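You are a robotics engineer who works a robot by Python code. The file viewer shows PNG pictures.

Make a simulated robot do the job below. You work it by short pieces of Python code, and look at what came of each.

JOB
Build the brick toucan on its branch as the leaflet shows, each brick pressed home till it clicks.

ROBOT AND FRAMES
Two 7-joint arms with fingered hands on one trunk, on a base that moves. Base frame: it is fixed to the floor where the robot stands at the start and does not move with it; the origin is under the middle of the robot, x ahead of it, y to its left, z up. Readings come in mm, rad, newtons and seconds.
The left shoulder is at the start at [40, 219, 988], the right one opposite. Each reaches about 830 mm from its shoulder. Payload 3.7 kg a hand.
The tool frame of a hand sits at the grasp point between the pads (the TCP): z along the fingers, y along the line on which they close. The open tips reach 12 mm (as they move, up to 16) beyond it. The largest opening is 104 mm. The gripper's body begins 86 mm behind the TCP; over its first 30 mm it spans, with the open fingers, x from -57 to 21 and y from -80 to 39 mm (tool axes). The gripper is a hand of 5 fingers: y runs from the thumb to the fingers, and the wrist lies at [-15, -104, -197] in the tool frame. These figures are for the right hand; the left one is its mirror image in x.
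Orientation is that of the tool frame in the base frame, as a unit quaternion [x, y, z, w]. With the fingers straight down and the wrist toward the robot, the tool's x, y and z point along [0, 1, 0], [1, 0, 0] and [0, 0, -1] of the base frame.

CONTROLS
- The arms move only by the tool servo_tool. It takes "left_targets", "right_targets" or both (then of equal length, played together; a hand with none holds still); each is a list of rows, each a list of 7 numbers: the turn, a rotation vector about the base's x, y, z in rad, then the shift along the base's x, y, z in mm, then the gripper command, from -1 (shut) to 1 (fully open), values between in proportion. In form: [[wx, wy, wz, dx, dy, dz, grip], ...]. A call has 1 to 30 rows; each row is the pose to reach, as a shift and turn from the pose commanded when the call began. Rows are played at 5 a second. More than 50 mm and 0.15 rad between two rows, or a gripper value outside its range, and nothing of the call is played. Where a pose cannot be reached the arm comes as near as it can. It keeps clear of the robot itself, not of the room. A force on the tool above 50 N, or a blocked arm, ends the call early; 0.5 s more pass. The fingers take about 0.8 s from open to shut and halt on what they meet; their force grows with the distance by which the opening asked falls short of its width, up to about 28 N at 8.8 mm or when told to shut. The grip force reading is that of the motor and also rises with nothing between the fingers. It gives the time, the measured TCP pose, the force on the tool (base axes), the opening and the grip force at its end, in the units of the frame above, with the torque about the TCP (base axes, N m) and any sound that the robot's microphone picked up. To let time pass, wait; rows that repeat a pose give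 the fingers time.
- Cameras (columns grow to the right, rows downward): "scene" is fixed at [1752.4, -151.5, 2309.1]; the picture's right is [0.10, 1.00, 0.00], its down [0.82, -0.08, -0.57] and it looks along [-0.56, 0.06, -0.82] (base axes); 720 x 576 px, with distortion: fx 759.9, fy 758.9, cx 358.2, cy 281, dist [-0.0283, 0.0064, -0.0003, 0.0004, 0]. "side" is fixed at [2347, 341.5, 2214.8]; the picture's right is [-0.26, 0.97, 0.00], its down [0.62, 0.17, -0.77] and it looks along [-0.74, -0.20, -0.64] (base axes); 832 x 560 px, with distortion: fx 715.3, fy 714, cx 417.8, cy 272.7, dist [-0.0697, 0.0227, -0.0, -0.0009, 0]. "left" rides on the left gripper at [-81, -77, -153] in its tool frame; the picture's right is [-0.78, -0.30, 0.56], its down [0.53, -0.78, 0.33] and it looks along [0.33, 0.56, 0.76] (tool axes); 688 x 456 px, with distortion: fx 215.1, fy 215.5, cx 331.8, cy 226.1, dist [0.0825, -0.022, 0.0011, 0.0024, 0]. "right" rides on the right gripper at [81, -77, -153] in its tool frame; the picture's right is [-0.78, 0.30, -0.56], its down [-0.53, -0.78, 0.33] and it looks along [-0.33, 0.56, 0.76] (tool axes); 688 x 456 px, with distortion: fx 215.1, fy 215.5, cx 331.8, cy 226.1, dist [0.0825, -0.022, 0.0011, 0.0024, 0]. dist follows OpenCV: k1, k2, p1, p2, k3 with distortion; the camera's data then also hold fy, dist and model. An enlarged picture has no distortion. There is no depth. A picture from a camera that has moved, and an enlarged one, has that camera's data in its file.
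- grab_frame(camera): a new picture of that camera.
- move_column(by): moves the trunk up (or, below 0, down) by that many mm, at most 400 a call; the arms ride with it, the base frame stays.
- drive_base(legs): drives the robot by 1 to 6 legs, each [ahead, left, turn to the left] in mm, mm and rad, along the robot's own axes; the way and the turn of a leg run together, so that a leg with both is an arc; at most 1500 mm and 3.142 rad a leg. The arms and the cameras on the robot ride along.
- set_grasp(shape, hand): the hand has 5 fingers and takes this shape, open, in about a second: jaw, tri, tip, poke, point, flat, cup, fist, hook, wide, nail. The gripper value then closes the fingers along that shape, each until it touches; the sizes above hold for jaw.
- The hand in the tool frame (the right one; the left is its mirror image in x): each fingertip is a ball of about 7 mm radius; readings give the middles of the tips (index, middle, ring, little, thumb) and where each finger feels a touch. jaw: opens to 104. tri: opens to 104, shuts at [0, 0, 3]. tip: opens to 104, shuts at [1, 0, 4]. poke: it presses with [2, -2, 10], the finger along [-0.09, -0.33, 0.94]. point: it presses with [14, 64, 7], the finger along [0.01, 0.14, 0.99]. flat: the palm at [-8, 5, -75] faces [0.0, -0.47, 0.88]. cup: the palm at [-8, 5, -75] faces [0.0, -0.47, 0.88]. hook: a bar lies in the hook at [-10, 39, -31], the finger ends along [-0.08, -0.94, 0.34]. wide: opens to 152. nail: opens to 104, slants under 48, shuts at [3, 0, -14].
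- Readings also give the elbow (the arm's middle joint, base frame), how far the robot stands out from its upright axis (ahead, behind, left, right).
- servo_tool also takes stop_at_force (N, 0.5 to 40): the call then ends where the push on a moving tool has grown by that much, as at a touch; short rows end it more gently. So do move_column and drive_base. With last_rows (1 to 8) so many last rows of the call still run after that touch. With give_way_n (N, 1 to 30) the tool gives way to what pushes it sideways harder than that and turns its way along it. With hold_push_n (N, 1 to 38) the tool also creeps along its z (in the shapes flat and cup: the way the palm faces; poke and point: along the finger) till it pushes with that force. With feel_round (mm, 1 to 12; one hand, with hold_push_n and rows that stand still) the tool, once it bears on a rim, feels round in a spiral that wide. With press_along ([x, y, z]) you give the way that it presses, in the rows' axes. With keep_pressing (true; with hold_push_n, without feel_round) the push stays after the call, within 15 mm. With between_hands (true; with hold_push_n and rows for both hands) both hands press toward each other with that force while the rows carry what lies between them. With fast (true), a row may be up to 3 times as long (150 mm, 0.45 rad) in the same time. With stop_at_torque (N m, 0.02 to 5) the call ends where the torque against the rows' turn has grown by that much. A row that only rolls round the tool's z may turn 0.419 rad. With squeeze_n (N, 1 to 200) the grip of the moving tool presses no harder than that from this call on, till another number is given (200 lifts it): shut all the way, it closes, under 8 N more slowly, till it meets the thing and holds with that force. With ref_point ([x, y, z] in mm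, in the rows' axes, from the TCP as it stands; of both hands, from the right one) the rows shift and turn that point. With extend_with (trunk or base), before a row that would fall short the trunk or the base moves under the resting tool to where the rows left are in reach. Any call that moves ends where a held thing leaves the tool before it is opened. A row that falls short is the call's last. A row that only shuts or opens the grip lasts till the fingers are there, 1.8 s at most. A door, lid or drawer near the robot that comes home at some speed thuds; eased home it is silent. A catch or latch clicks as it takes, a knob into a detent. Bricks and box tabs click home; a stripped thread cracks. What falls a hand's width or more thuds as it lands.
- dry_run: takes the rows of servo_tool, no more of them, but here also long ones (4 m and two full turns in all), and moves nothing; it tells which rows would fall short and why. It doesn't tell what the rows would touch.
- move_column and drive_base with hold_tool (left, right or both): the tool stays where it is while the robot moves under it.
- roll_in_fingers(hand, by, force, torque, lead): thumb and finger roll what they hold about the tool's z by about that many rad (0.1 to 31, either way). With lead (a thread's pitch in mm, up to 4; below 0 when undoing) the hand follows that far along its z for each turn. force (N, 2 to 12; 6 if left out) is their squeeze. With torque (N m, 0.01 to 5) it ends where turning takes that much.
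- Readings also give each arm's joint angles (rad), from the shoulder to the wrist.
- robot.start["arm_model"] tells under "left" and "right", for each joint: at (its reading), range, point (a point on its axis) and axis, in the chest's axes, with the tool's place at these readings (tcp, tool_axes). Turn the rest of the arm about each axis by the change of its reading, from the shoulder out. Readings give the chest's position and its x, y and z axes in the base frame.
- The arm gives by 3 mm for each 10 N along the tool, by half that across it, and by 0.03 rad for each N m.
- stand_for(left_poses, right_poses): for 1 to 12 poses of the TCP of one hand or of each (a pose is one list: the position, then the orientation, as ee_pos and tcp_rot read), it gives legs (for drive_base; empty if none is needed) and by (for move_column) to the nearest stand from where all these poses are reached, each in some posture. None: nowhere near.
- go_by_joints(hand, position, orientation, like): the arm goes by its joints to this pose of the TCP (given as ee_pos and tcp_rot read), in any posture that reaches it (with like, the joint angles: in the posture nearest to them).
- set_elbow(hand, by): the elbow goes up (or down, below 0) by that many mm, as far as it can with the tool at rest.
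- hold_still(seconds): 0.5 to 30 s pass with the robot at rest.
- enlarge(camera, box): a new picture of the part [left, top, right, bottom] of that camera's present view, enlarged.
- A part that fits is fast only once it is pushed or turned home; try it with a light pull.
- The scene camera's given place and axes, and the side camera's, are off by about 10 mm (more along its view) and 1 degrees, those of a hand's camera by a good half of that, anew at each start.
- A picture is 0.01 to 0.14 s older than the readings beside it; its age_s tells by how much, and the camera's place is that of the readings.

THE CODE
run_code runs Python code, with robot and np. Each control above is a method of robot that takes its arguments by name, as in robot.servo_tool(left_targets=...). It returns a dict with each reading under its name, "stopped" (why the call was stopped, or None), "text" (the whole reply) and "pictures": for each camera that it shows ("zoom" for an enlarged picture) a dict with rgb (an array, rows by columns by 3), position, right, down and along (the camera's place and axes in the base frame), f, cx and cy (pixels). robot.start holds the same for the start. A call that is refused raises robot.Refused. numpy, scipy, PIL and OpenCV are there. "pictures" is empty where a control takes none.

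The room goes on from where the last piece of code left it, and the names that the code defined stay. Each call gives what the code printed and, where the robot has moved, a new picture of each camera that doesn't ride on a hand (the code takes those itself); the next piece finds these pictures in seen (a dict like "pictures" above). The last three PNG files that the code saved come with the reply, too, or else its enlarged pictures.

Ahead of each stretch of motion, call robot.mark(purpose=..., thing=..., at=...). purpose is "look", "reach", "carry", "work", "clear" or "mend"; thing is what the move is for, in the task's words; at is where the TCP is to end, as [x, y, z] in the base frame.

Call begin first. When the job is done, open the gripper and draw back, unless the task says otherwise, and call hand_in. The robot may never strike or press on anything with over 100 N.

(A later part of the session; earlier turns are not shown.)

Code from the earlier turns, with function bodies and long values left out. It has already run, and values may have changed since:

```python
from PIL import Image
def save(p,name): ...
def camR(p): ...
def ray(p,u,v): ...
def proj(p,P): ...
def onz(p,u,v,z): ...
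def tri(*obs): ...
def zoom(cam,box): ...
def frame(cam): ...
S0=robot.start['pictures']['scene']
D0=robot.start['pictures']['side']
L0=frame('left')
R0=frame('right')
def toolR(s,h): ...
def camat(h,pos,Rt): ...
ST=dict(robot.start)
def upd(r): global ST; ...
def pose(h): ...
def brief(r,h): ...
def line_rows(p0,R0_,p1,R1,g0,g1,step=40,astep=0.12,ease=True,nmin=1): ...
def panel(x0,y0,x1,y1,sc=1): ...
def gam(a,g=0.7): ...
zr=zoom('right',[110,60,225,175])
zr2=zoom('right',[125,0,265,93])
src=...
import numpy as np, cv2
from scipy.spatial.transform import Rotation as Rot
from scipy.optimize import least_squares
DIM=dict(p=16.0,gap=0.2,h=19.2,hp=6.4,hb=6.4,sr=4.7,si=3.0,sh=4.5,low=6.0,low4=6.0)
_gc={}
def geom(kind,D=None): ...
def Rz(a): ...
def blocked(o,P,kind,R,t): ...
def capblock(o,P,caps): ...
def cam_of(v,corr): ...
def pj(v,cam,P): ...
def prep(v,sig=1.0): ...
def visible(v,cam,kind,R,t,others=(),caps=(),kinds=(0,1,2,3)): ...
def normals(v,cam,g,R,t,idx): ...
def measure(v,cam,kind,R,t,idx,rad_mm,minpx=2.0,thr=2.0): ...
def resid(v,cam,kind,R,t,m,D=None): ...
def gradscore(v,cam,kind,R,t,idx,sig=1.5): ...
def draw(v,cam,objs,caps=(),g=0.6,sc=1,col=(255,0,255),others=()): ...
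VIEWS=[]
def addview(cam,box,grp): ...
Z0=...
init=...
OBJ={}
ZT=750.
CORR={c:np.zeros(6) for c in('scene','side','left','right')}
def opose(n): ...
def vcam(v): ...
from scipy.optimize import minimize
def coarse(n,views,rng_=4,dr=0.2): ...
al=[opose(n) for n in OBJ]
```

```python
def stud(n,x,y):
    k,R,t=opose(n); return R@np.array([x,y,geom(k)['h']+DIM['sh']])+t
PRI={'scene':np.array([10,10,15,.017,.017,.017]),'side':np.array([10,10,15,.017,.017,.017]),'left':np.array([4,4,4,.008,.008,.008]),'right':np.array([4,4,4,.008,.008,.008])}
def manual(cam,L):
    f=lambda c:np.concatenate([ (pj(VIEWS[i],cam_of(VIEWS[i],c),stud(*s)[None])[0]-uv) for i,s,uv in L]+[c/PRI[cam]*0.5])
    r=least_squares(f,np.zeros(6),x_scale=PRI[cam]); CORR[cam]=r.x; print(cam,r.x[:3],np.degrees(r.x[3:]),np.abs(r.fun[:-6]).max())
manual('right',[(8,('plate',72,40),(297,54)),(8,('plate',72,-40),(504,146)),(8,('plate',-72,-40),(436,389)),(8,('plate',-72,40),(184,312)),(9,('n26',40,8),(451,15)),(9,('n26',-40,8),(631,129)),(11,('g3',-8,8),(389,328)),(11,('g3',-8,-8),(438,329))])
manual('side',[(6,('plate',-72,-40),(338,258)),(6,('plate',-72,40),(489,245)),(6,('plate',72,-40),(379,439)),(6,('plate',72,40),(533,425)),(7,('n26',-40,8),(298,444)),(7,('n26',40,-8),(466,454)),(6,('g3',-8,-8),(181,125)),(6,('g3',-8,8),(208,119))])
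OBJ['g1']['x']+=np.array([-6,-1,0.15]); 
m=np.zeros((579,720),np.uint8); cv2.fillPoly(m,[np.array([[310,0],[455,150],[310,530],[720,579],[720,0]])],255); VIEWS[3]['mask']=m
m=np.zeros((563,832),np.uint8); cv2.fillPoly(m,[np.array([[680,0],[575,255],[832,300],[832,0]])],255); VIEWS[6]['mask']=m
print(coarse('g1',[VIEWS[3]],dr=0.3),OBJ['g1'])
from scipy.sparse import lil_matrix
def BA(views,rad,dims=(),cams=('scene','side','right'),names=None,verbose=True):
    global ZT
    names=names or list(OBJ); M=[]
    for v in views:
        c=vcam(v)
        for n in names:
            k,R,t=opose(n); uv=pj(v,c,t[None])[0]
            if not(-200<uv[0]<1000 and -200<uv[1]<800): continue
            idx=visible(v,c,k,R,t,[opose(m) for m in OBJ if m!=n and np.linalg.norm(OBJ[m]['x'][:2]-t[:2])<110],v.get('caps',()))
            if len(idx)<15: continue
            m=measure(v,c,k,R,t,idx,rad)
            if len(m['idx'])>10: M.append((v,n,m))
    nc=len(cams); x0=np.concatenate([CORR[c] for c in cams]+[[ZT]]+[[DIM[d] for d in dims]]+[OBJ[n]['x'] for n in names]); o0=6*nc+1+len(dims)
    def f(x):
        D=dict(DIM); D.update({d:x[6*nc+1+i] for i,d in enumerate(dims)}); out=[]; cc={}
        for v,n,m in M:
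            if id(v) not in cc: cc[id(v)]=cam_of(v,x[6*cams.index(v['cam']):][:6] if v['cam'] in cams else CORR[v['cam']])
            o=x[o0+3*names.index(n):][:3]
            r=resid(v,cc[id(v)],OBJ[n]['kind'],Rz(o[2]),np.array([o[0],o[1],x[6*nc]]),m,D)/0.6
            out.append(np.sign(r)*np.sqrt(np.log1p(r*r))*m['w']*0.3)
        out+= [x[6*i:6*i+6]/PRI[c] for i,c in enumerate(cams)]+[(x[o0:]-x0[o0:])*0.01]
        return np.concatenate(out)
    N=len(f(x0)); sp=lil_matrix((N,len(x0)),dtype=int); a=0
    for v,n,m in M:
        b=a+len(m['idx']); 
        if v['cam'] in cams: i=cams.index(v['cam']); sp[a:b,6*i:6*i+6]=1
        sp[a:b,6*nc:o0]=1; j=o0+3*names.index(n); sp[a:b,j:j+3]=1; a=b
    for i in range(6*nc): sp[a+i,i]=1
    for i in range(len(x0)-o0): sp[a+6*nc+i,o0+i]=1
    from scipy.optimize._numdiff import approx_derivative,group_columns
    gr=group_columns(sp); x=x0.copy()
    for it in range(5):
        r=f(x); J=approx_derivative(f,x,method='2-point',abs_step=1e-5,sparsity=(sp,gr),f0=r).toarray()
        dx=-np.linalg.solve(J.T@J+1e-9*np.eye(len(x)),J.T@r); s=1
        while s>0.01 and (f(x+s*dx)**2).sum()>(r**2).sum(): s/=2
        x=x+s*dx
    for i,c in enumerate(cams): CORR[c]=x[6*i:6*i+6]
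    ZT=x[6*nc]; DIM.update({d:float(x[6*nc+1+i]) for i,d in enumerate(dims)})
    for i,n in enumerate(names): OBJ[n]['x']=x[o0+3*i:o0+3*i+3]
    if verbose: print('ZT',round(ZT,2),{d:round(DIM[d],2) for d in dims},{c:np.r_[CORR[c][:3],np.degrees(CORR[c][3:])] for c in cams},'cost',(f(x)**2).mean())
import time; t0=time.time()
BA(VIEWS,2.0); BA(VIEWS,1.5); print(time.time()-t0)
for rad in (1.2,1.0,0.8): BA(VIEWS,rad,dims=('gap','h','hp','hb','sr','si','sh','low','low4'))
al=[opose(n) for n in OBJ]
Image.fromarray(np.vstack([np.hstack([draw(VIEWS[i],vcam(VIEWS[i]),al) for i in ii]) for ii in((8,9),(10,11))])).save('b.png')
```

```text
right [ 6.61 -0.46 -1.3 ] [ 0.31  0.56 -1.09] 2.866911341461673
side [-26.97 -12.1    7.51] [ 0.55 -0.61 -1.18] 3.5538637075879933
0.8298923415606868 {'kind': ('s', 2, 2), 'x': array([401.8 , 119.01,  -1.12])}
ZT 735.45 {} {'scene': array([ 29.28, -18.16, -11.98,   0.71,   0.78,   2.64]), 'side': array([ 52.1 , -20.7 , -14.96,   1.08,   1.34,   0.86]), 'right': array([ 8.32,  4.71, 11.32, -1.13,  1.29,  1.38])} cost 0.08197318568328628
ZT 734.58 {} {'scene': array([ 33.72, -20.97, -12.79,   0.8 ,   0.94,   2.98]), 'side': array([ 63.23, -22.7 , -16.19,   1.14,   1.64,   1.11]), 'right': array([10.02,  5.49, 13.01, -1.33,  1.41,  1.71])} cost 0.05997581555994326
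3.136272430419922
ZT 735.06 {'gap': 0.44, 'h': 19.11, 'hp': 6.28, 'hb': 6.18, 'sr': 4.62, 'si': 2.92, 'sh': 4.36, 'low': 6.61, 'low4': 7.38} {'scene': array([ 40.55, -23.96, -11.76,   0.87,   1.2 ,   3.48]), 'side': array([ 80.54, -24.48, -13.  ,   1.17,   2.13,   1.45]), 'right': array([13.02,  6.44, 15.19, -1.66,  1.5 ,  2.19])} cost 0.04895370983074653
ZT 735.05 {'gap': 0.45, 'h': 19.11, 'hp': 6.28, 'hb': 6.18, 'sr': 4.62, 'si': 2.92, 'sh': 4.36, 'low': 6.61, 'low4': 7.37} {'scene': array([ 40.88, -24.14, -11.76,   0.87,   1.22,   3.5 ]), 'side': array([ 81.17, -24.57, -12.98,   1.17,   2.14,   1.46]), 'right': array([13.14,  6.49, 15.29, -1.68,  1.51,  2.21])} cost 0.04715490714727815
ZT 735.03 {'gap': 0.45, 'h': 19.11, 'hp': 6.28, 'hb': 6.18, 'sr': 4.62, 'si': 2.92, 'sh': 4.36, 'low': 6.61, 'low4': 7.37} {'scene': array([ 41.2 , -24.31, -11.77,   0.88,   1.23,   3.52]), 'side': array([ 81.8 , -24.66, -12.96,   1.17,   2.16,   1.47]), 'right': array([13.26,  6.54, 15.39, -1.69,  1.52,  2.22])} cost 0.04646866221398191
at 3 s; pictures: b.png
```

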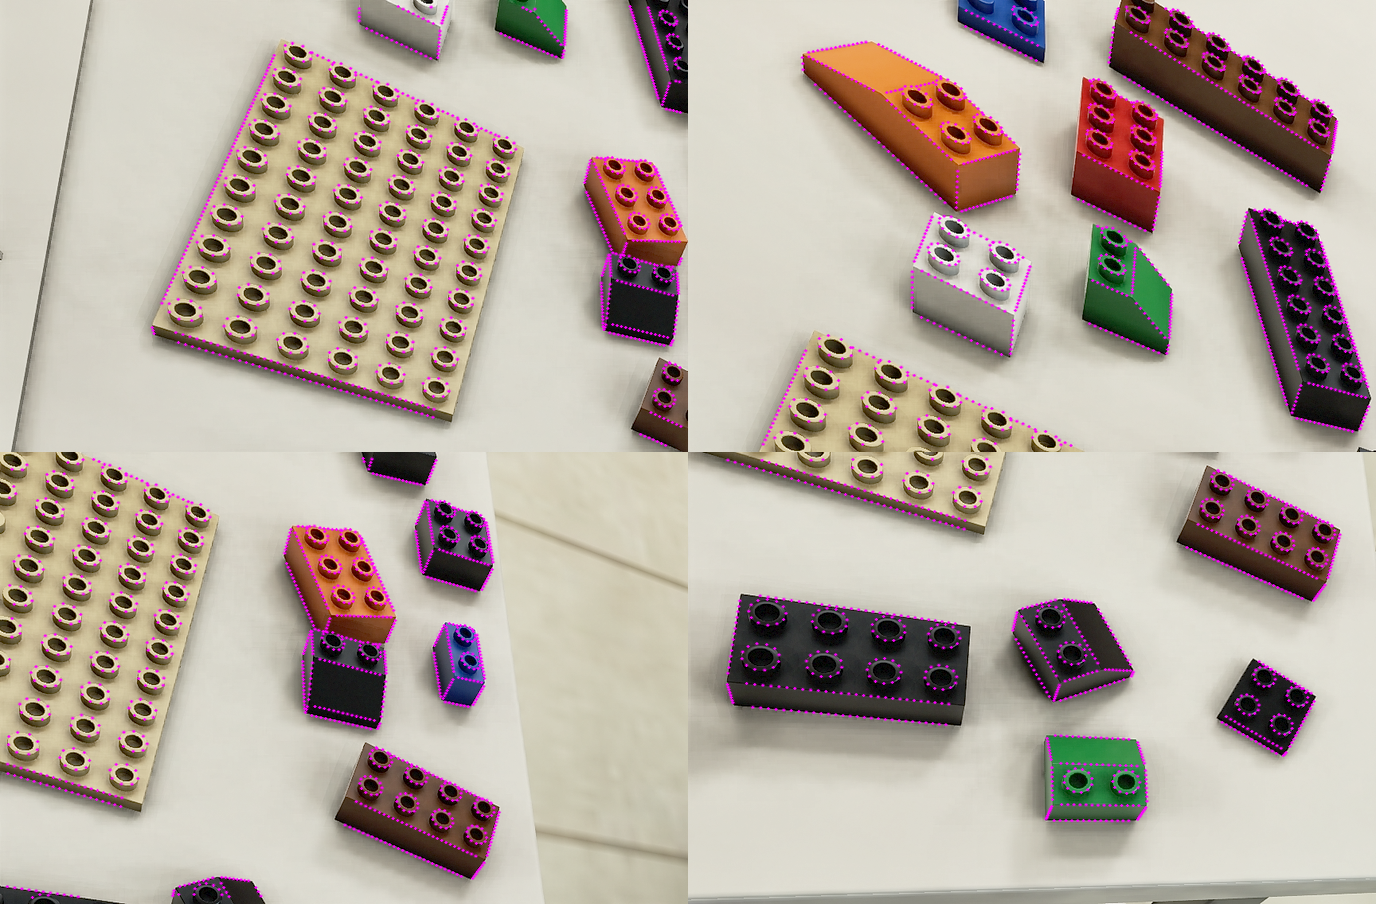

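```python
from scipy.optimize._numdiff import approx_derivative,group_columns
GRP={}   # per-pose noise of hand camera views
GP=np.array([0.5,0.5,0.5,0.002,0.002,0.002])
def vcam(v): return cam_of(v,CORR[v['cam']]+(GRP.get(v['grp'],0) if v['cam'] in('left','right') else 0))
EXTRA=[]  # functions(corr dict)->residuals
def BA(views,rad,dims=(),cams=('scene','side','right'),names=None,verbose=True,its=6):
    global ZT
    names=names or list(OBJ); M=[]
    for v in views:
        c=vcam(v)
        for n in names:
            if n in v.get('skip',()): continue
            k,R,t=opose(n); uv=pj(v,c,t[None])[0]
            if not(-300<uv[0]<1100 and -300<uv[1]<900): continue
            idx=visible(v,c,k,R,t,[opose(m) for m in OBJ if m!=n and m not in v.get('skip',()) and np.linalg.norm(OBJ[m]['x'][:2]-t[:2])<110]+v.get('occ',[]),v.get('caps',()))
            if len(idx)<15: continue
            m=measure(v,c,k,R,t,idx,rad)
            if len(m['idx'])>10: M.append((v,n,m))
    grps=sorted({v['grp'] for v,_,_ in M if v['cam'] in('left','right')})
    nc=len(cams); x0=np.concatenate([CORR[c] for c in cams]+[[ZT]]+[[DIM[d] for d in dims]]+[OBJ[n]['x'] for n in names]+[GRP.get(g,np.zeros(6)) for g in grps]); o0=6*nc+1+len(dims); g0=o0+3*len(names)
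    def f(x):
        D=dict(DIM); D.update({d:x[6*nc+1+i] for i,d in enumerate(dims)}); out=[]; cc={}
        for v,n,m in M:
            if id(v) not in cc:
                c=x[6*cams.index(v['cam']):][:6] if v['cam'] in cams else CORR[v['cam']]
                if v['cam'] in('left','right'): c=c+x[g0+6*grps.index(v['grp']):][:6]
                cc[id(v)]=cam_of(v,c)
            o=x[o0+3*names.index(n):][:3]
            out.append(resid(v,cc[id(v)],OBJ[n]['kind'],Rz(o[2]),np.array([o[0],o[1],x[6*nc]]),m,D)/0.6)
        return np.concatenate(out)
    def pr(x):
        C=dict(CORR); C.update({c:x[6*i:6*i+6] for i,c in enumerate(cams)})
        return np.concatenate([x[6*i:6*i+6]/PRI[c] for i,c in enumerate(cams)]+[(x[6*nc+1:g0]-x0[6*nc+1:g0])*0.001]+[x[g0+6*i:][:6]/GP for i in range(len(grps))]+[e(C,x[6*nc]) for e in EXTRA])
    w0=np.concatenate([m['w'] for _,_,m in M])*0.25
    N=len(w0); sp=lil_matrix((N,len(x0)),dtype=int); a=0
    for v,n,m in M:
        b=a+len(m['idx'])
        if v['cam'] in cams: i=cams.index(v['cam']); sp[a:b,6*i:6*i+6]=1
        if v['cam'] in('left','right'): j=g0+6*grps.index(v['grp']); sp[a:b,j:j+6]=1
        sp[a:b,6*nc:o0]=1; j=o0+3*names.index(n); sp[a:b,j:j+3]=1; a=b
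    gr=group_columns(sp); x=x0.copy()
    for it in range(its):
        r=f(x); J=approx_derivative(f,x,method='3-point',abs_step=1e-5,sparsity=(sp,gr)).toarray()
        rp=pr(x); Jp=approx_derivative(pr,x,method='3-point',abs_step=1e-5); dx=np.zeros(len(x))
        for k in range(4):
            w=w0**2/(1+(r+J@dx)**2); Hs=J.T@(J*w[:,None])+Jp.T@Jp
            dx=-np.linalg.solve(Hs,J.T@(w*r)+Jp.T@rp) if (it>=its-3 or rad>1.1) and it>0 else -np.linalg.solve(Hs,Jp.T@rp+J.T@(w*r))
        x=x+dx
    for i,c in enumerate(cams): CORR[c]=x[6*i:6*i+6]
    ZT=x[6*nc]; DIM.update({d:float(x[6*nc+1+i]) for i,d in enumerate(dims)})
    for i,n in enumerate(names): OBJ[n]['x']=x[o0+3*i:o0+3*i+3]
    for i,g in enumerate(grps): GRP[g]=x[g0+6*i:][:6]
    sd=np.sqrt(np.diag(np.linalg.inv(Hs)))
    if verbose:
        print('ZT',round(ZT,2),'+-',round(sd[6*nc],2),{d:(round(DIM[d],2),round(sd[6*nc+1+i],2)) for i,d in enumerate(dims)},'med',round(np.median(np.abs(f(x)))*0.6,2),'prior',round((pr(x)**2).sum(),1),'sd obj0',sd[o0:o0+2])
        for i,c in enumerate(cams): print('  ',c,np.r_[CORR[c][:3],np.degrees(CORR[c][3:])],'sd',np.r_[sd[6*i:6*i+3],np.degrees(sd[6*i+3:6*i+6])])
DIM.update(h=19.2,hp=6.4,hb=6.4,gap=0.3)
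BA(VIEWS,0.8,dims=('gap','h','hp','hb','sr','si','sh','low','low4'))
BA(VIEWS,0.8,dims=('p','gap','h','hp','hb','sr','si','sh','low','low4'))
```

```text
ZT 741.52 +- 3.67 {'gap': (0.65, np.float64(0.03)), 'h': (18.9, np.float64(0.08)), 'hp': (6.09, np.float64(0.13)), 'hb': (6.08, np.float64(0.08)), 'sr': (4.57, np.float64(0.02)), 'si': (2.88, np.float64(0.01)), 'sh': (4.24, np.float64(0.04)), 'low': (6.83, np.float64(0.17)), 'low4': (6.79, np.float64(0.18))} med 0.2 prior 4.6 sd obj0 [3.65 3.55]
   scene [ -4.62  -7.73 -12.13   0.33  -0.34   1.27] sd [5.14 3.71 3.82 0.04 0.13 0.19]
   side [-2.34  2.98  6.34  0.39 -0.14 -0.2 ] sd [7.15 3.68 3.94 0.03 0.17 0.15]
   right [-1.08 -0.73  0.52 -0.14  0.29  0.09] sd [3.78 3.7  3.57 0.16 0.13 0.2 ]
ZT 741.82 +- 4.52 {'p': (16.0, np.float64(0.09)), 'gap': (0.66, np.float64(0.03)), 'h': (18.89, np.float64(0.13)), 'hp': (6.07, np.float64(0.13)), 'hb': (6.09, np.float64(0.09)), 'sr': (4.57, np.float64(0.03)), 'si': (2.88, np.float64(0.02)), 'sh': (4.23, np.float64(0.04)), 'low': (6.85, np.float64(0.17)), 'low4': (6.77, np.float64(0.18))} med 0.19 prior 4.8 sd obj0 [3.66 3.63]
   scene [ -4.65  -7.56 -12.14   0.32  -0.34   1.28] sd [5.15 3.98 9.05 0.04 0.13 0.19]
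   side [-2.4   4.69  7.76  0.33 -0.14 -0.18] sd [ 7.15  4.18 11.32  0.03  0.17  0.15]
   right [-0.95 -0.73  0.24 -0.14  0.29  0.09] sd [3.82 3.93 3.57 0.16 0.13 0.2 ]
at 3 s; pictures: none, as the robot has not moved
```

```python
DIM.update(p=16.0,gap=0.6,h=19.0,hp=6.2,hb=6.2,sr=4.58,si=2.9,sh=4.3,low=6.7,low4=6.7)
def cp(v):
    c=vcam(v); p=dict(v['p']); p.update(position=c[0],right=c[1][0],down=c[1][1],along=c[1][2]); return p
za=cp(addview('scene',[440,220,560,350],0)); zb=cp(addview('side',[440,170,590,350],0)); zc=cp(addview('scene',[360,140,460,230],0))
print('top near',tri((zc,208,112),(zb,293,41)))
print('bottom far',tri((za,511,374),(zb,588,481)), onz(za,511,374,ZT))
print('base far',tri((za,258,557),(zb,402,527)))
print('base near',tri((cp(VIEWS[0]),597,263),(cp(VIEWS[6]),510,162)))
print('rib tip near',tri((cp(VIEWS[3]),315,524),(cp(VIEWS[6]),583,253)),'far',tri((za,169,440),(zb,377,463)))
print('rib top near',tri((zc,399,319),(zb,345,134)),'far',tri((za,305,170),(zb,453,287)))
print('corner B',tri((zc,412,200),(zb,421,166)))
zs=addview('scene',[220,230,340,420],0); zd=addview('side',[340,230,440,420],0)
Image.fromarray(np.hstack([zs['p']['rgb'][:563],zd['p']['rgb']])).save('a.png')
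Sx=cp(dict(cam='scene',p=S0,grp=0)); Dx=cp(dict(cam='side',p=D0,grp=0))
print('A',onz(Sx,255.5,265,ZT),'edge pt',onz(Sx,521,575,ZT),'far corners',onz(Dx,492,554,ZT),onz(Dx,703,481,ZT))
print('leg foot',onz(Sx,292,396,0),onz(Dx,387,404,0))
print('base rim',[onz(Sx,*q,z) for q in((280,200),(283,235),(330,150),(370,150)) for z in (150,)])
for n in OBJ: print(n,OBJ[n]['x'][:2],round(np.degrees(OBJ[n]['x'][2])%360,1))
zq=zoom('side',[410,20,590,260]); save(zq,'b.png')
zq=zoom('scene',[150,10,330,210]); save(zq,'c.png')
```

```text
top near (array([ 509.31,   38.3 , 1002.73]), [0.5, 0.5])
bottom far (array([785.51, 388.8 , 746.36]), [0.5, 0.5]) [782.28 390.86 741.82]
base far (array([889.09, 228.83, 744.97]), [0.4, 0.4])
base near (array([536.5 ,   3.29, 745.9 ]), [0.2, 0.2])
rib tip near (array([599.79,  56.96, 744.02]), [0.2, 0.2]) far (array([813.43, 192.44, 746.79]), [0.8, 0.8])
rib top near (array([564.06, 105.94, 942.06]), [1.7, 1.7]) far (array([779.79, 241.25, 946.43]), [0.5, 0.5])
corner B (array([319.94, 160.31, 739.23]), [0.0, 0.0])
A [ 613.91 -295.81  741.82] edge pt [1418.1   227.67  741.82] far corners [1548.89  295.28  741.82] [1243.19  751.61  741.82]
leg foot [ 628.93 -243.93    0.  ] [ 626.62 -240.59    0.  ]
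base rim [array([-103.88, -254.97,  150.  ]), array([  61.75, -248.38,  150.  ]), array([-346.76,  -53.25,  150.  ]), array([-336.27,  103.35,  150.  ])]
plate [697.38  -1.76] 22.2
g1 [394.85 123.3 ] 297.7
g2 [434.92  71.59] 97.5
g3 [ 575.05 -161.38] 32.9
g4 [869.93  29.9 ] 299.1
k1 [474.96  14.14] 44.3
k2 [871.19 -93.47] 35.2
n22 [506.22 -32.79] 81.4
k24 [566.68 -79.39] 120.2
ks1 [ 616.88 -128.22] 328.4
ks2 [751.54 -98.92] 212.6
kp [ 643.25 -201.35] 92.6
n24 [ 713.59 -158.05] 104.1
o23 [796.92 -70.43] 50.9
b12 [ 803.88 -131.25] 126.1
k26 [930.05 -16.99] 43.6
w22 [814.7   58.61] 112.6
os [871.11 119.17] 83.3
r23 [933.23  74.5 ] 29.5
bp [966.13 146.71] 33.4
n26 [1025.53   76.73] 113.8
at 3 s; pictures: a.png, b.png, c.png
```

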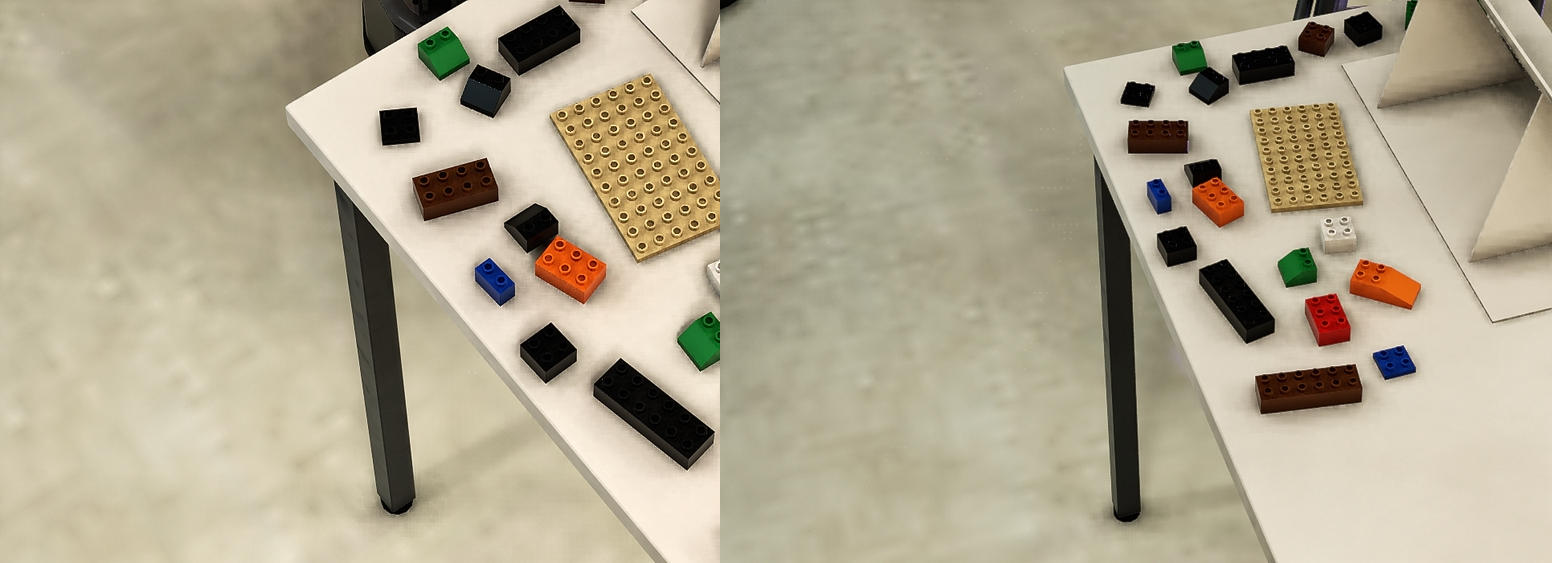

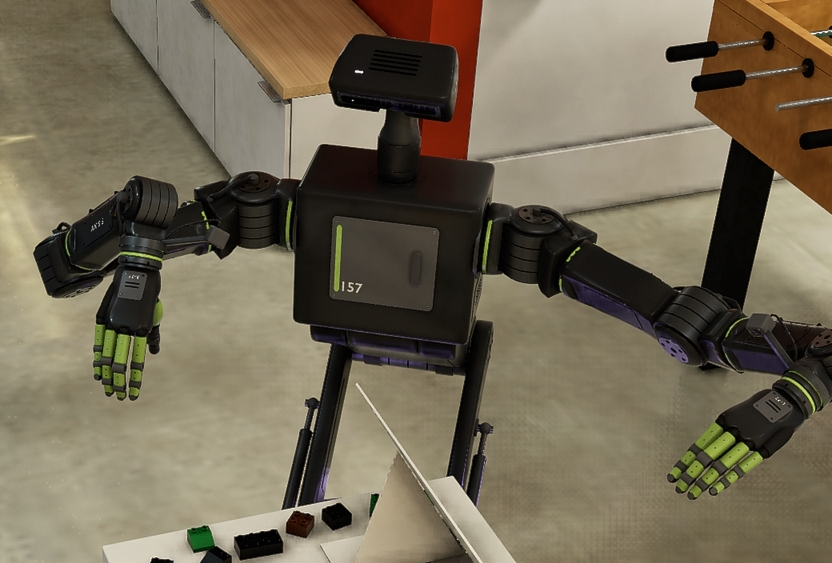

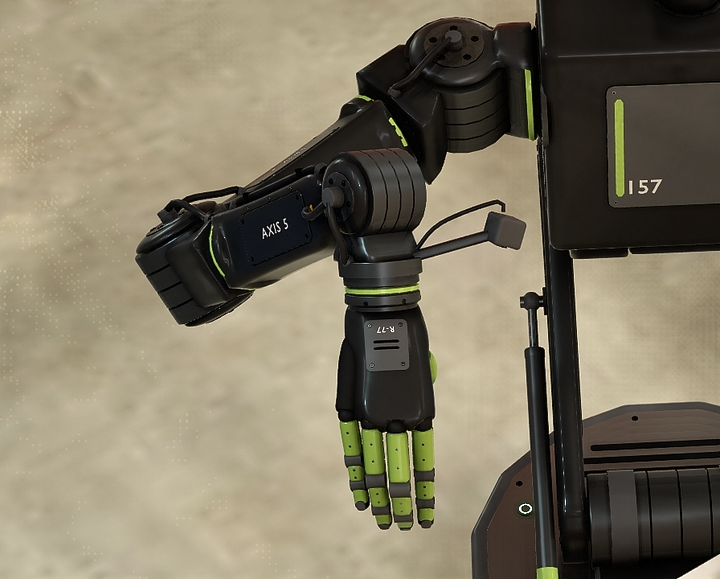

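```python
TA=np.array([613.9,-295.8]); tu=np.array([np.cos(np.radians(33)),np.sin(np.radians(33))]); tv=np.array([-tu[1],tu[0]])
def uv_(P): P=np.array(P)[...,:2]-TA; return np.stack([P@tu,P@tv],-1)
def xy_(u,v): return TA+u*tu+v*tv
print('pillar',[ (onz(Dx,*q,0)[:2],uv_(onz(Dx,*q,0))) for q in((187,548),(172,450),(150,560))], onz(Sx,100,575,0),onz(Sx,62,542,100))
print('post disc',onz(Dx,229,218,20),onz(Dx,267,212,20),onz(Sx,43,180,20), uv_(onz(Sx,43,180,20)))
print('domino table corner',onz(Dx,135,381,750),tri((Dx,135,381),(Sx,43,563)))
print('pingpong leg',onz(Dx,148,300,0),'foosball leg',onz(Dx,757,305,0))
print('leg A',uv_([627,-242]))
for n in OBJ: print(n,uv_(OBJ[n]['x'][:2]),end='; ')
print(uv_(np.array([[509.3,38.3],[785.5,388.8],[889,228.8],[536.5,3.3],[600,57],[564,106]])))
AM=robot.start['arm_model']
def fk(h,q,full=False):
    m=AM[h]; R=np.eye(3); t=np.zeros(3); ax=[];pt=[]
    for i in range(7):
        a=np.array(m['axis'][i]); a=a/np.linalg.norm(a); p=np.array(m['point'][i])
        ax.append(R@a); pt.append(R@p+t)
        th=q[i]-m['at'][i]; Kx=np.array([[0,-a[2],a[1]],[a[2],0,-a[0]],[-a[1],a[0],0]]); Ri=np.eye(3)+np.sin(th)*Kx+(1-np.cos(th))*Kx@Kx
        t=R@(p-Ri@p)+t; R=R@Ri
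    P=R@np.array(m['tcp'])+t; Rt=R@np.array(m['tool_axes']).T
    return (P,Rt,np.array(ax),np.array(pt)) if full else (P,Rt)
print(fk('left',ST['left_joint angles'])[0]+np.array(ST['chest position']),ST['left_ee_pos'])
def ik(h,P,Rt,q0,its=60):
    rg=np.array(AM[h]['range']); q=np.array(q0,float); mid=rg.mean(1); hw=(rg[:,1]-rg[:,0])/2
    for it in range(its):
        p,R,ax,pt=fk(h,q,True); e=np.r_[(P-p)/300,Rot.from_matrix(Rt@R.T).as_rotvec()]
        J=np.vstack([np.cross(ax,p-pt).T/300,ax.T]); Jp=J.T@np.linalg.inv(J@J.T+1e-3*np.eye(6))
        s=(q-mid)/hw; g=-(s**7)*hw*0.25*(it<its-8)
        dq=Jp@e+(np.eye(7)-Jp@J)@g; n=np.abs(dq).max()
        q=np.clip(q+dq*min(1,0.3/(n+1e-9)),rg[:,0],rg[:,1])
        if it>15 and n<2e-3: break
    p,R=fk(h,q); err=np.linalg.norm(P-p)+300*np.linalg.norm(Rot.from_matrix(Rt@R.T).as_rotvec())
    return q,err,np.minimum(q-rg[:,0],rg[:,1]-q)
def Rtool(yaw,pitch=0,roll=0):
    # tool y along yaw (deg), fingers down; pitch about tool x, roll about tool y
    a=np.radians(yaw); y=np.array([np.cos(a),np.sin(a),0]); z=np.array([0,0,-1.]); R=np.stack([np.cross(y,z),y,z],1)
    return R@Rot.from_euler('xy',[pitch,roll],degrees=True).as_matrix()
Q0={h:np.array(AM[h]['at']) for h in AM}
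# reach map of the right hand: feasible yaws at table height for several places
for cz in (988,1100):
  print('chest z',cz)
  for x in (350,450,550,650):
    s=''
    for y in (-350,-150,0,150,300):
        ok=[]
        for sgn in (1,-1):
            q=ik('right',np.array([x,y,760-cz]),Rtool(20),Q0['right'])[0]
            for yw in range(20,20+sgn*181,sgn*10):
                q,e,mg=ik('right',np.array([x,y,760-cz]),Rtool(yw),q,30)
                if e<2 and mg.min()>0.03: ok.append(yw)
        s+=f' y{y}:'+(f'{min(ok)}..{max(ok)}({len(set(ok))})' if ok else 'none').ljust(15)
    print(x,s)
```

```text
pillar [(array([1386.27, -707.06]), array([ 423.78, -765.57])), (array([1044.94, -952.25]), array([   3.98, -785.3 ])), (array([1457.89, -804.4 ]), array([ 430.82, -886.22]))] [1164.93 -825.2     0.  ] [1090.11 -914.26  100.  ]
post disc [ -335.34 -1390.27    20.  ] [ -435.46 -1218.58    20.  ] [ -387.07 -1207.84    20.  ] [-1336.22  -219.74]
domino table corner [1311.51 -724.09  750.  ] (array([1324.66, -716.45,  765.21]), [4.1, 4.1])
pingpong leg [  325.44 -1481.15     0.  ] foosball leg [-351.55 1242.08    0.  ]
leg A [40.29 37.99]
plate [230.16 201.14]; g1 [ 44.55 470.79]; g2 [ 49.99 405.59]; g3 [ 40.63 133.9 ]; g4 [392.12 133.72]; k1 [ 52.28 335.61]; k2 [325.98  29.56]; n22 [ 52.94 279.23]; k24 [ 78.27 207.21]; ks1 [ 93.77 138.92]; ks2 [222.66  90.15]; kp [76.06 63.23]; n24 [158.63  61.23]; o23 [276.23  89.33]; b12 [248.95  34.53]; k26 [416.99  61.64]; w22 [361.43 187.87]; os [441.72 207.93]; r23 [469.5  136.64]; bp [536.41 179.28]; n26 [548.12  88.25]; [[ 94.24 337.17]
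 [516.78 480.69]
 [516.44 290.14]
 [ 97.99 293.  ]
 [180.49 303.45]
 [176.99 364.16]]
[574.18 486.27 981.45] [574.3, 487.1, 978.0]
chest z 988
350  y-350:-110..200(31)   y-150:-60..200(21)    y0:-80..200(29)    y150:-20..180(21)    y300:60..100(5)     
450  y-350:-130..170(31)   y-150:-100..200(31)   y0:-100..200(31)   y150:-30..140(18)    y300:none           
550  y-350:-140..110(26)   y-150:-130..140(28)   y0:-90..130(23)    y150:-20..100(13)    y300:none           
650  y-350:-90..50(15)     y-150:-80..80(17)     y0:-50..70(13)     y150:none            y300:none           
chest z 1100
350  y-350:-110..200(32)   y-150:-60..200(27)    y0:-60..200(27)    y150:-30..180(22)    y300:60..90(4)      
450  y-350:-130..190(33)   y-150:-90..200(30)    y0:-90..200(30)    y150:-30..130(17)    y300:none           
550  y-350:-140..100(25)   y-150:-130..130(27)   y0:-80..120(21)    y150:-10..90(11)     y300:none           
650  y-350:-80..40(13)     y-150:-70..70(15)     y0:-40..60(11)     y150:none            y300:none
at 3 s; pictures: none, as the robot has not moved
```

```python
# target slots in the plate frame: centre X,Y, bottom z, yaw of the brick's x axis
SLOT={'gL':(-64,32,6.4,180),'gR':(64,-32,6.4,0),'n24':(0,0,6.4,0),'n22':(0,0,25.6,0),'n26':(0,0,44.8,90),'bp':(0,0,64,0),'gF':(0,-32,64,-90),'gB':(0,32,64,90),
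'r23':(-8,0,70.4,0),'k26':(-16,0,89.6,0),'ksT':(-48,0,108.8,180),'k24':(0,0,108.8,0),'kA':(-16,0,128,0),'w22':(16,0,128,0),'kB':(-16,0,147.2,0),'o23':(24,0,147.2,0),
'ksH':(-16,0,166.4,180),'b12':(8,0,166.4,0),'os':(48,0,166.4,0),'kp':(0,0,185.6,0)}
# leaflet stand as point cloud
def P3(u,v,z): return np.r_[xy_(u,v),z]
LP=[P3(u,337+(481-337)*s,1003-(1003-744)*s) for u in np.linspace(94,518,60) for s in np.linspace(0,1,40)]
for u in (179,433):
    LP+=[P3(u,0,0)*0+ (P3(u,303,744)*(1-a)+P3(u,364,944)*a)*(1-b)+P3(u,478,744)*b for a in np.linspace(0,1,30) for b in np.linspace(0,1,15)]
from scipy.spatial import cKDTree
LT=cKDTree(np.array(LP))
def hand_spheres(h,w=44):
    S=[((3,w/2+7,3),7),((0,-w/2-7,3),7),((5,w/2+14,-25),10),((5,w/2+16,-55),11),((0,-w/2-16,-25),11),((0,-w/2-24,-55),15)]
    for x in (4,-17,-38): S+=[((x,20,-85),21),((x,-15,-105),22),((x,-50,-105),25),((x,25,-45),16)]
    S+=[((-15,-55,-140),38),((-15,-80,-165),38),((-15,-104,-197),45),((88,-88,-166),24),((50,-85,-165),12)]
    C=np.array([s[0] for s in S],float); 
    if h=='left': C[:,0]*=-1
    return C,np.array([s[1] for s in S],float)
def leafclear(h,P,Rt,w=44):
    C,r=hand_spheres(h,w); return (LT.query(C@Rt.T+P)[0]-r).min()
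PY=np.degrees(OBJ['plate']['x'][2])
def slotpos(s,dz=15): x,y,z,_=SLOT[s]; return np.r_[OBJ['plate']['x'][:2],ZT]+Rz(np.radians(PY))@np.array([x,y,z+dz])
for s in ('gL','gR','n26','gB','gF','r23','k26','ksT','os','kp'):
    print(s,{(h[0],round(y)):round(min(leafclear(h,slotpos(s,dz),Rtool(y)) for dz in (15,35,55))) for h in('left','right') for y in (PY,PY+90,PY+180)})
for n in ('g1','g2','k1','n22','os','bp','w22'):
    o=OBJ[n]['x']; y0=np.degrees(o[2])
    print(n,{(h[0],round(y%360)):round(min(leafclear(h,np.r_[o[:2],ZT+dz],Rtool(y)) for dz in (15,35,60))) for h in('left','right') for y in y0+np.array([0,90,180,270])})
```

```text
gL {('l', 22): 17, ('l', 112): 26, ('l', 202): 12, ('r', 22): -16, ('r', 112): 24, ('r', 202): 25}
gR {('l', 22): 100, ('l', 112): 132, ('l', 202): 91, ('r', 22): 59, ('r', 112): 151, ('r', 202): 132}
n26 {('l', 22): 57, ('l', 112): 83, ('l', 202): 42, ('r', 22): 9, ('r', 112): 92, ('r', 202): 77}
gB {('l', 22): 27, ('l', 112): 61, ('l', 202): 11, ('r', 22): -20, ('r', 112): 76, ('r', 202): 57}
gF {('l', 22): 89, ('l', 112): 117, ('l', 202): 74, ('r', 22): 41, ('r', 112): 121, ('r', 202): 110}
r23 {('l', 22): 57, ('l', 112): 88, ('l', 202): 41, ('r', 22): 9, ('r', 112): 93, ('r', 202): 81}
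k26 {('l', 22): 62, ('l', 112): 90, ('l', 202): 40, ('r', 22): 7, ('r', 112): 94, ('r', 202): 76}
ksT {('l', 22): 56, ('l', 112): 80, ('l', 202): 40, ('r', 22): 13, ('r', 112): 86, ('r', 202): 66}
os {('l', 22): 76, ('l', 112): 97, ('l', 202): 90, ('r', 22): 72, ('r', 112): 96, ('r', 202): 83}
kp {('l', 22): 75, ('l', 112): 88, ('l', 202): 100, ('r', 22): 86, ('r', 112): 87, ('r', 202): 77}
g1 {('l', 298): -1, ('l', 28): 5, ('l', 118): -19, ('l', 208): -13, ('r', 298): 31, ('r', 28): 7, ('r', 118): -8, ('r', 208): -19}
g2 {('l', 98): 11, ('l', 188): -40, ('l', 278): -18, ('l', 8): -10, ('r', 98): -16, ('r', 188): -36, ('r', 278): 9, ('r', 8): 3}
k1 {('l', 44): 16, ('l', 134): 37, ('l', 224): -42, ('l', 314): -10, ('r', 44): 35, ('r', 134): 14, ('r', 224): -39, ('r', 314): 23}
n22 {('l', 81): 70, ('l', 171): 37, ('l', 261): -39, ('l', 351): 44, ('r', 81): 76, ('r', 171): 56, ('r', 261): -40, ('r', 351): 28}
os {('l', 83): 50, ('l', 173): 68, ('l', 263): -2, ('l', 353): 6, ('r', 83): 68, ('r', 173): 50, ('r', 263): -5, ('r', 353): -2}
bp {('l', 33): 99, ('l', 123): 113, ('l', 213): 107, ('l', 303): 18, ('r', 33): 55, ('r', 123): 127, ('r', 213): 110, ('r', 303): 9}
w22 {('l', 113): 97, ('l', 203): 62, ('l', 293): 5, ('l', 23): 71, ('r', 113): 98, ('r', 203): 93, ('r', 293): -1, ('r', 23): 34}
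at 3 s; pictures: none, as the robot has not moved
```

```python
for z in (150,250,330):
    print(z,'R',[tuple(np.round(onz(R0,*q,z)[:2])) for q in((0,360),(30,358),(75,375),(100,395),(108,425),(105,455))])
    print(z,'L',[tuple(np.round(onz(L0,*q,z)[:2])) for q in((513,415),(520,375),(545,350),(575,341),(687,350))])
    print(z,'S',[tuple(np.round(onz(Sx,*q,z)[:2])) for q in((280,200),(283,235),(300,165),(330,150),(370,150))])
def tips(h,s=None):
    s=s or ST; return np.array(s[h+'_fingertips'])@toolR(s,h).T+np.array(s[h+'_ee_pos'])
TV=[]
for h in('right','left'):
    T=tips(h)
    for cam,p0,sz in(('scene',Sx,(60,48)),('side',Dx,(69,46))):
        c=proj(p0,T).mean(0); v=addview(cam,[c[0]-sz[0]/2,c[1]-sz[1]/2,c[0]+sz[0]/2,c[1]+sz[1]/2],0); v['T']=T; v['h']=h; TV.append(v)
ims=[]
for v in TV:
    im=np.ascontiguousarray(gam(np.asarray(v['p']['rgb']),0.8)); c=vcam(v); uv=pj(v,c,v['T']); rad=7*v['p']['f']/((v['T']-c[0])@c[1][2])
    for q,r_ in zip(uv,rad): cv2.circle(im,(int(q[0]*8),int(q[1]*8)),int(r_*8),(255,0,255),1,cv2.LINE_AA,3)
    print(v['h'],v['cam'],v['p']['f'],uv.round(1).tolist(),rad[0]); ims.append(im[:563])
Image.fromarray(np.hstack(ims[:2])).save('a.png'); Image.fromarray(np.hstack(ims[2:])).save('b.png')
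```

```text
150 R [(np.float64(245.0), np.float64(84.0)), (np.float64(266.0), np.float64(38.0)), (np.float64(258.0), np.float64(-68.0)), (np.float64(232.0), np.float64(-146.0)), (np.float64(181.0), np.float64(-206.0)), (np.float64(126.0), np.float64(-240.0))]
150 L [(np.float64(146.0), np.float64(205.0)), (np.float64(221.0), np.float64(129.0)), (np.float64(258.0), np.float64(36.0)), (np.float64(259.0), np.float64(-36.0)), (np.float64(179.0), np.float64(-204.0))]
150 S [(np.float64(-104.0), np.float64(-255.0)), (np.float64(62.0), np.float64(-248.0)), (np.float64(-275.0), np.float64(-174.0)), (np.float64(-347.0), np.float64(-53.0)), (np.float64(-336.0), np.float64(103.0))]
250 R [(np.float64(264.0), np.float64(57.0)), (np.float64(282.0), np.float64(15.0)), (np.float64(275.0), np.float64(-79.0)), (np.float64(252.0), np.float64(-150.0)), (np.float64(206.0), np.float64(-203.0)), (np.float64(157.0), np.float64(-234.0))]
250 L [(np.float64(167.0), np.float64(194.0)), (np.float64(234.0), np.float64(126.0)), (np.float64(267.0), np.float64(43.0)), (np.float64(268.0), np.float64(-22.0)), (np.float64(197.0), np.float64(-172.0))]
250 S [(np.float64(-18.0), np.float64(-250.0)), (np.float64(140.0), np.float64(-244.0)), (np.float64(-182.0), np.float64(-173.0)), (np.float64(-250.0), np.float64(-58.0)), (np.float64(-240.0), np.float64(91.0))]
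330 R [(np.float64(279.0), np.float64(35.0)), (np.float64(295.0), np.float64(-3.0)), (np.float64(289.0), np.float64(-89.0)), (np.float64(268.0), np.float64(-153.0)), (np.float64(226.0), np.float64(-202.0)), (np.float64(182.0), np.float64(-229.0))]
330 L [(np.float64(184.0), np.float64(185.0)), (np.float64(245.0), np.float64(124.0)), (np.float64(275.0), np.float64(48.0)), (np.float64(275.0), np.float64(-11.0)), (np.float64(211.0), np.float64(-147.0))]
330 S [(np.float64(50.0), np.float64(-247.0)), (np.float64(202.0), np.float64(-241.0)), (np.float64(-107.0), np.float64(-172.0)), (np.float64(-173.0), np.float64(-62.0)), (np.float64(-163.0), np.float64(82.0))]
right scene 9099.5 [[482.3, 388.6], [399.7, 400.3], [308.3, 392.9], [215.6, 324.9], [447.6, -50.4]] 35.66884257082436
right side 8595.6 [[475.9, 360.9], [414.9, 357.0], [350.7, 336.6], [290.5, 261.7], [583.9, 121.2]] 26.896149357100693
left scene 9049.1 [[250.0, 297.6], [322.0, 353.2], [405.3, 386.6], [528.0, 347.2], [345.5, 104.9]] 35.88061048596999
left side 8450.3 [[299.9, 253.1], [349.4, 304.5], [409.3, 337.9], [508.5, 316.4], [507.6, 230.4]] 29.140704356002534
at 3 s; pictures: a.png, b.png
```

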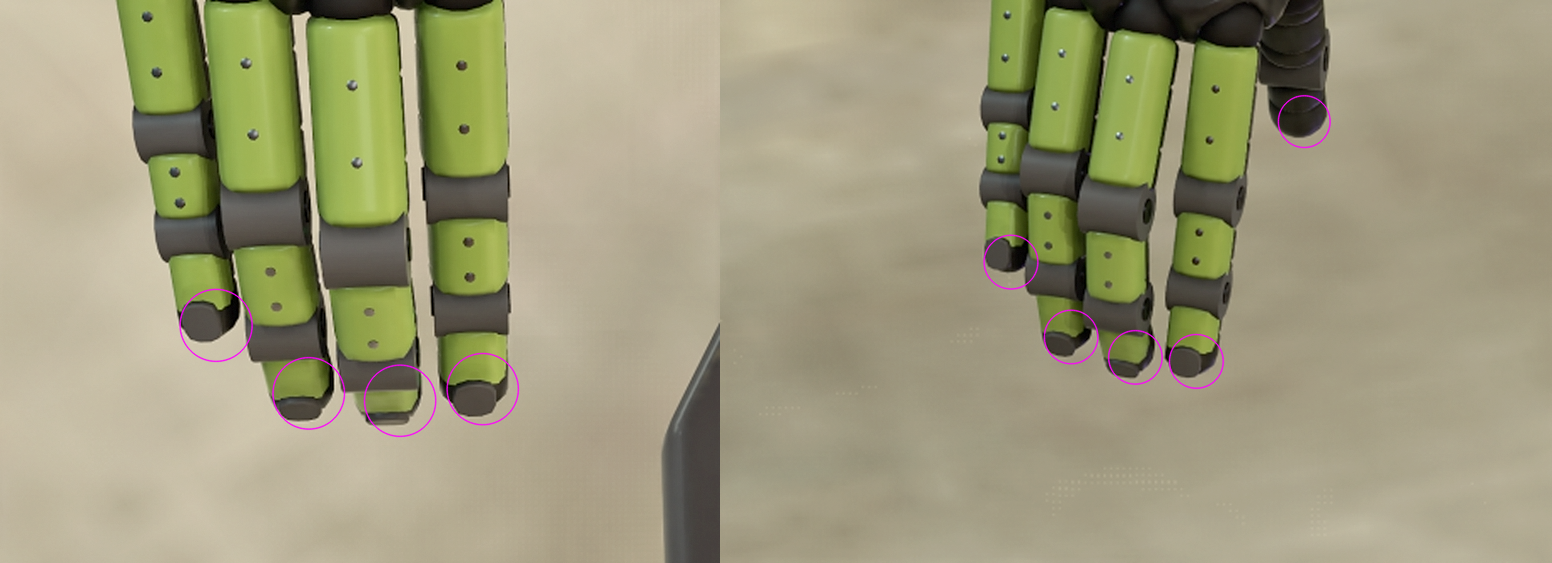

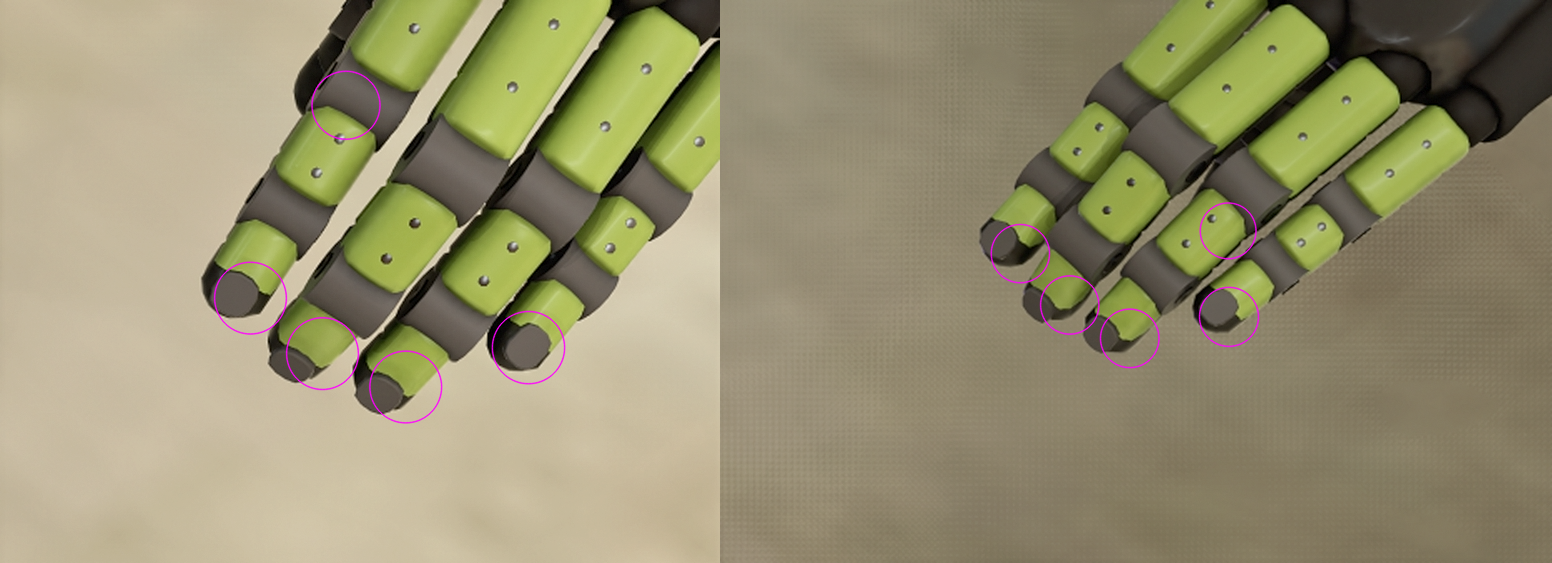

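```python
TOBS=[(0,0,(474,383)),(0,3,(207,312)),(1,0,(472,352)),(1,3,(285,250)),(1,4,(578,109)),(2,0,(236,285)),(2,3,(520,338)),(3,0,(287,238)),(3,3,(501,308))]
def ex_tips(C,zt):
    return np.concatenate([(pj(TV[i],cam_of(TV[i],C[TV[i]['cam']]),TV[i]['T'][j][None])[0]-uv)/6.0 for i,j,uv in TOBS])
EXTRA[:]=[ex_tips]
BA(VIEWS,0.8); print(ex_tips(CORR,0)*6)
for n in ('plate','g1','g2'): print(n,OBJ[n]['x'][:2],np.degrees(OBJ[n]['x'][2]))
PY=np.degrees(OBJ['plate']['x'][2])
# grasps: brick, slot, list of (grip angle in brick frame)
def chest_pose(u,v,hd,cz): return np.r_[xy_(u,v),cz],Rz(np.radians(hd))
def reach(h,P,Rt,stance,q=None):
    c,Rc=chest_pose(*stance); Pl=Rc.T@(P-c); Rl=Rc.T@Rt
    if q is None:
        yw=np.degrees(np.arctan2(Rl[1,1],Rl[0,1])); q=Q0[h]
        if h=='right' and yw<-110: yw+=360
        if h=='left' and yw>110: yw-=360
        for s in (0.33,0.66): q=ik(h,Pl,Rtool(yw*s),q,12)[0]
    return ik(h,Pl,Rl,q,40)
def yawof(n): return np.degrees(OBJ[n]['x'][2])
picks=[('n24',90,'n24'),('n22',0,'n22'),('n26',90,'n26'),('bp',90,'bp'),('g3',90,'gB'),('g4',-90,'gF'),('r23',180,'r23'),('k26',90,'k26'),('ks2',-90,'ksT'),('k24',90,'k24'),('k1',90,'kA'),('w22',0,'w22'),('k2',90,'kB'),('o23',90,'o23'),('ks1',-90,'ksH'),('b12',90,'b12'),('os',90,'os'),('kp',0,'kp')]
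def evalst(stance,h='right'):
    s=''
    for n,a,sl in picks:
        q,e,mg=reach(h,np.r_[OBJ[n]['x'][:2],ZT+15],Rtool(yawof(n)+a),stance); s+=f'{n}:'+('X%d'%e if e>2 else '%.2f(j%d)'%(mg.min(),mg.argmin()+1))+' '
    s+='\n   place '
    for sl,y in(('gL',90),('gR',90),('n24',90),('gB',180),('gF',180),('r23',180),('ksT',90),('os',90),('kp',90)):
        q,e,mg=reach(h,slotpos(sl),Rtool(PY+y),stance); s+=f'{sl}:'+('X%d'%e if e>2 else '%.2f(j%d)'%(mg.min(),mg.argmin()+1))+' '
    print(stance,h,s)
for stc in ((0,-290,100,988),(60,-290,115,988),(150,-280,123,988),(150,-280,123,1060),(280,-200,123,1040),(-100,-240,85,988)): evalst(stc)
```

```text
ZT 739.43 +- 1.13 {} med 0.21 prior 8.9 sd obj0 [1.18 0.51]
   scene [ -4.45  -6.07 -12.3    0.34  -0.39   1.27] sd [2.53 1.34 1.57 0.04 0.07 0.07]
   side [-2.37  6.24  5.81  0.36 -0.18 -0.19] sd [3.25 1.25 1.7  0.03 0.08 0.06]
   right [-3.18 -1.95  1.55 -0.11  0.28  0.08] sd [1.18 1.35 0.78 0.12 0.12 0.13]
[-1.45 -4.95 -1.21  2.27 -1.69 -0.87  0.06  1.92  0.16  2.73  3.6   1.84 -2.56 -1.73  4.6   4.35 -1.07 -2.55]
plate [698.6    0.19] 22.1481154888498
g1 [395.83 125.57] -62.33914196711291
g2 [435.99  73.78] 97.50836814301066
(0, -290, 100, 988) right n24:0.61(j4) n22:X3 n26:X2 bp:0.89(j6) g3:0.46(j2) g4:0.39(j6) r23:0.21(j6) k26:0.60(j4) ks2:0.38(j4) k24:0.38(j2) k1:0.09(j2) w22:0.78(j6) k2:0.26(j4) o23:0.47(j4) ks1:0.45(j2) b12:0.59(j6) os:0.59(j6) kp:0.38(j2) 
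   place gL:0.59(j2) gR:0.67(j4) n24:0.68(j6) gB:0.47(j6) gF:0.55(j6) r23:0.51(j6) ksT:0.65(j6) os:0.64(j6) kp:0.63(j6) 
(60, -290, 115, 988) right n24:0.37(j4) n22:0.20(j2) n26:0.38(j6) bp:0.90(j4) g3:0.51(j6) g4:0.52(j6) r23:0.42(j6) k26:0.27(j4) ks2:0.17(j4) k24:0.65(j2) k1:0.37(j2) w22:0.56(j4) k2:X14 o23:0.20(j4) ks1:0.57(j6) b12:0.45(j4) os:0.72(j6) kp:0.35(j6) 
   place gL:0.58(j6) gR:0.41(j4) n24:0.57(j6) gB:0.59(j6) gF:0.65(j6) r23:0.62(j6) ksT:0.56(j6) os:0.55(j6) kp:0.54(j6) 
(150, -280, 123, 988) right n24:0.28(j4) n22:0.10(j2) n26:0.68(j6) bp:0.54(j4) g3:0.38(j2) g4:0.66(j6) r23:0.56(j6) k26:X10 ks2:0.13(j4) k24:0.65(j2) k1:0.34(j2) w22:0.37(j4) k2:X133 o23:0.06(j4) ks1:0.66(j6) b12:0.26(j4) os:0.80(j4) kp:0.21(j2) 
   place gL:0.51(j6) gR:0.29(j4) n24:0.48(j6) gB:0.69(j6) gF:0.71(j4) r23:0.71(j6) ksT:0.50(j6) os:0.48(j6) kp:0.49(j6) 
(150, -280, 123, 1060) right n24:0.35(j4) n22:0.07(j2) n26:0.78(j5) bp:0.59(j4) g3:0.39(j2) g4:0.75(j4) r23:0.68(j6) k26:0.07(j4) ks2:0.20(j4) k24:0.64(j2) k1:0.31(j2) w22:0.43(j4) k2:X65 o23:0.13(j4) ks1:0.67(j2) b12:0.33(j4) os:0.85(j4) kp:0.21(j6) 
   place gL:0.51(j6) gR:0.35(j4) n24:0.47(j6) gB:0.78(j6) gF:0.71(j4) r23:0.81(j6) ksT:0.49(j6) os:0.45(j4) kp:0.50(j6) 
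(280, -200, 123, 1040) right n24:0.35(j4) n22:X219 n26:0.29(j4) bp:0.11(j4) g3:X50 g4:0.33(j4) r23:0.38(j4) k26:X179 ks2:0.28(j6) k24:0.37(j2) k1:X6 w22:0.25(j4) k2:X69 o23:0.08(j4) ks1:0.37(j2) b12:0.17(j4) os:0.38(j4) kp:X151 
   place gL:0.34(j2) gR:0.30(j6) n24:0.36(j6) gB:0.76(j4) gF:0.53(j4) r23:0.66(j4) ksT:0.34(j2) os:0.43(j4) kp:0.50(j6) 
(-100, -240, 85, 988) right n24:0.70(j6) n22:0.06(j2) n26:X115 bp:X15 g3:0.56(j2) g4:X24 r23:X91 k26:0.85(j6) ks2:0.51(j4) k24:0.29(j2) k1:0.08(j2) w22:0.87(j6) k2:0.54(j4) o23:0.71(j4) ks1:0.35(j6) b12:0.44(j6) os:X62 kp:0.33(j4) 
   place gL:0.55(j2) gR:0.79(j6) n24:0.75(j2) gB:X14 gF:0.41(j6) r23:0.36(j6) ksT:0.66(j2) os:0.70(j6) kp:0.69(j6)
at 3 s; pictures: none, as the robot has not moved
```

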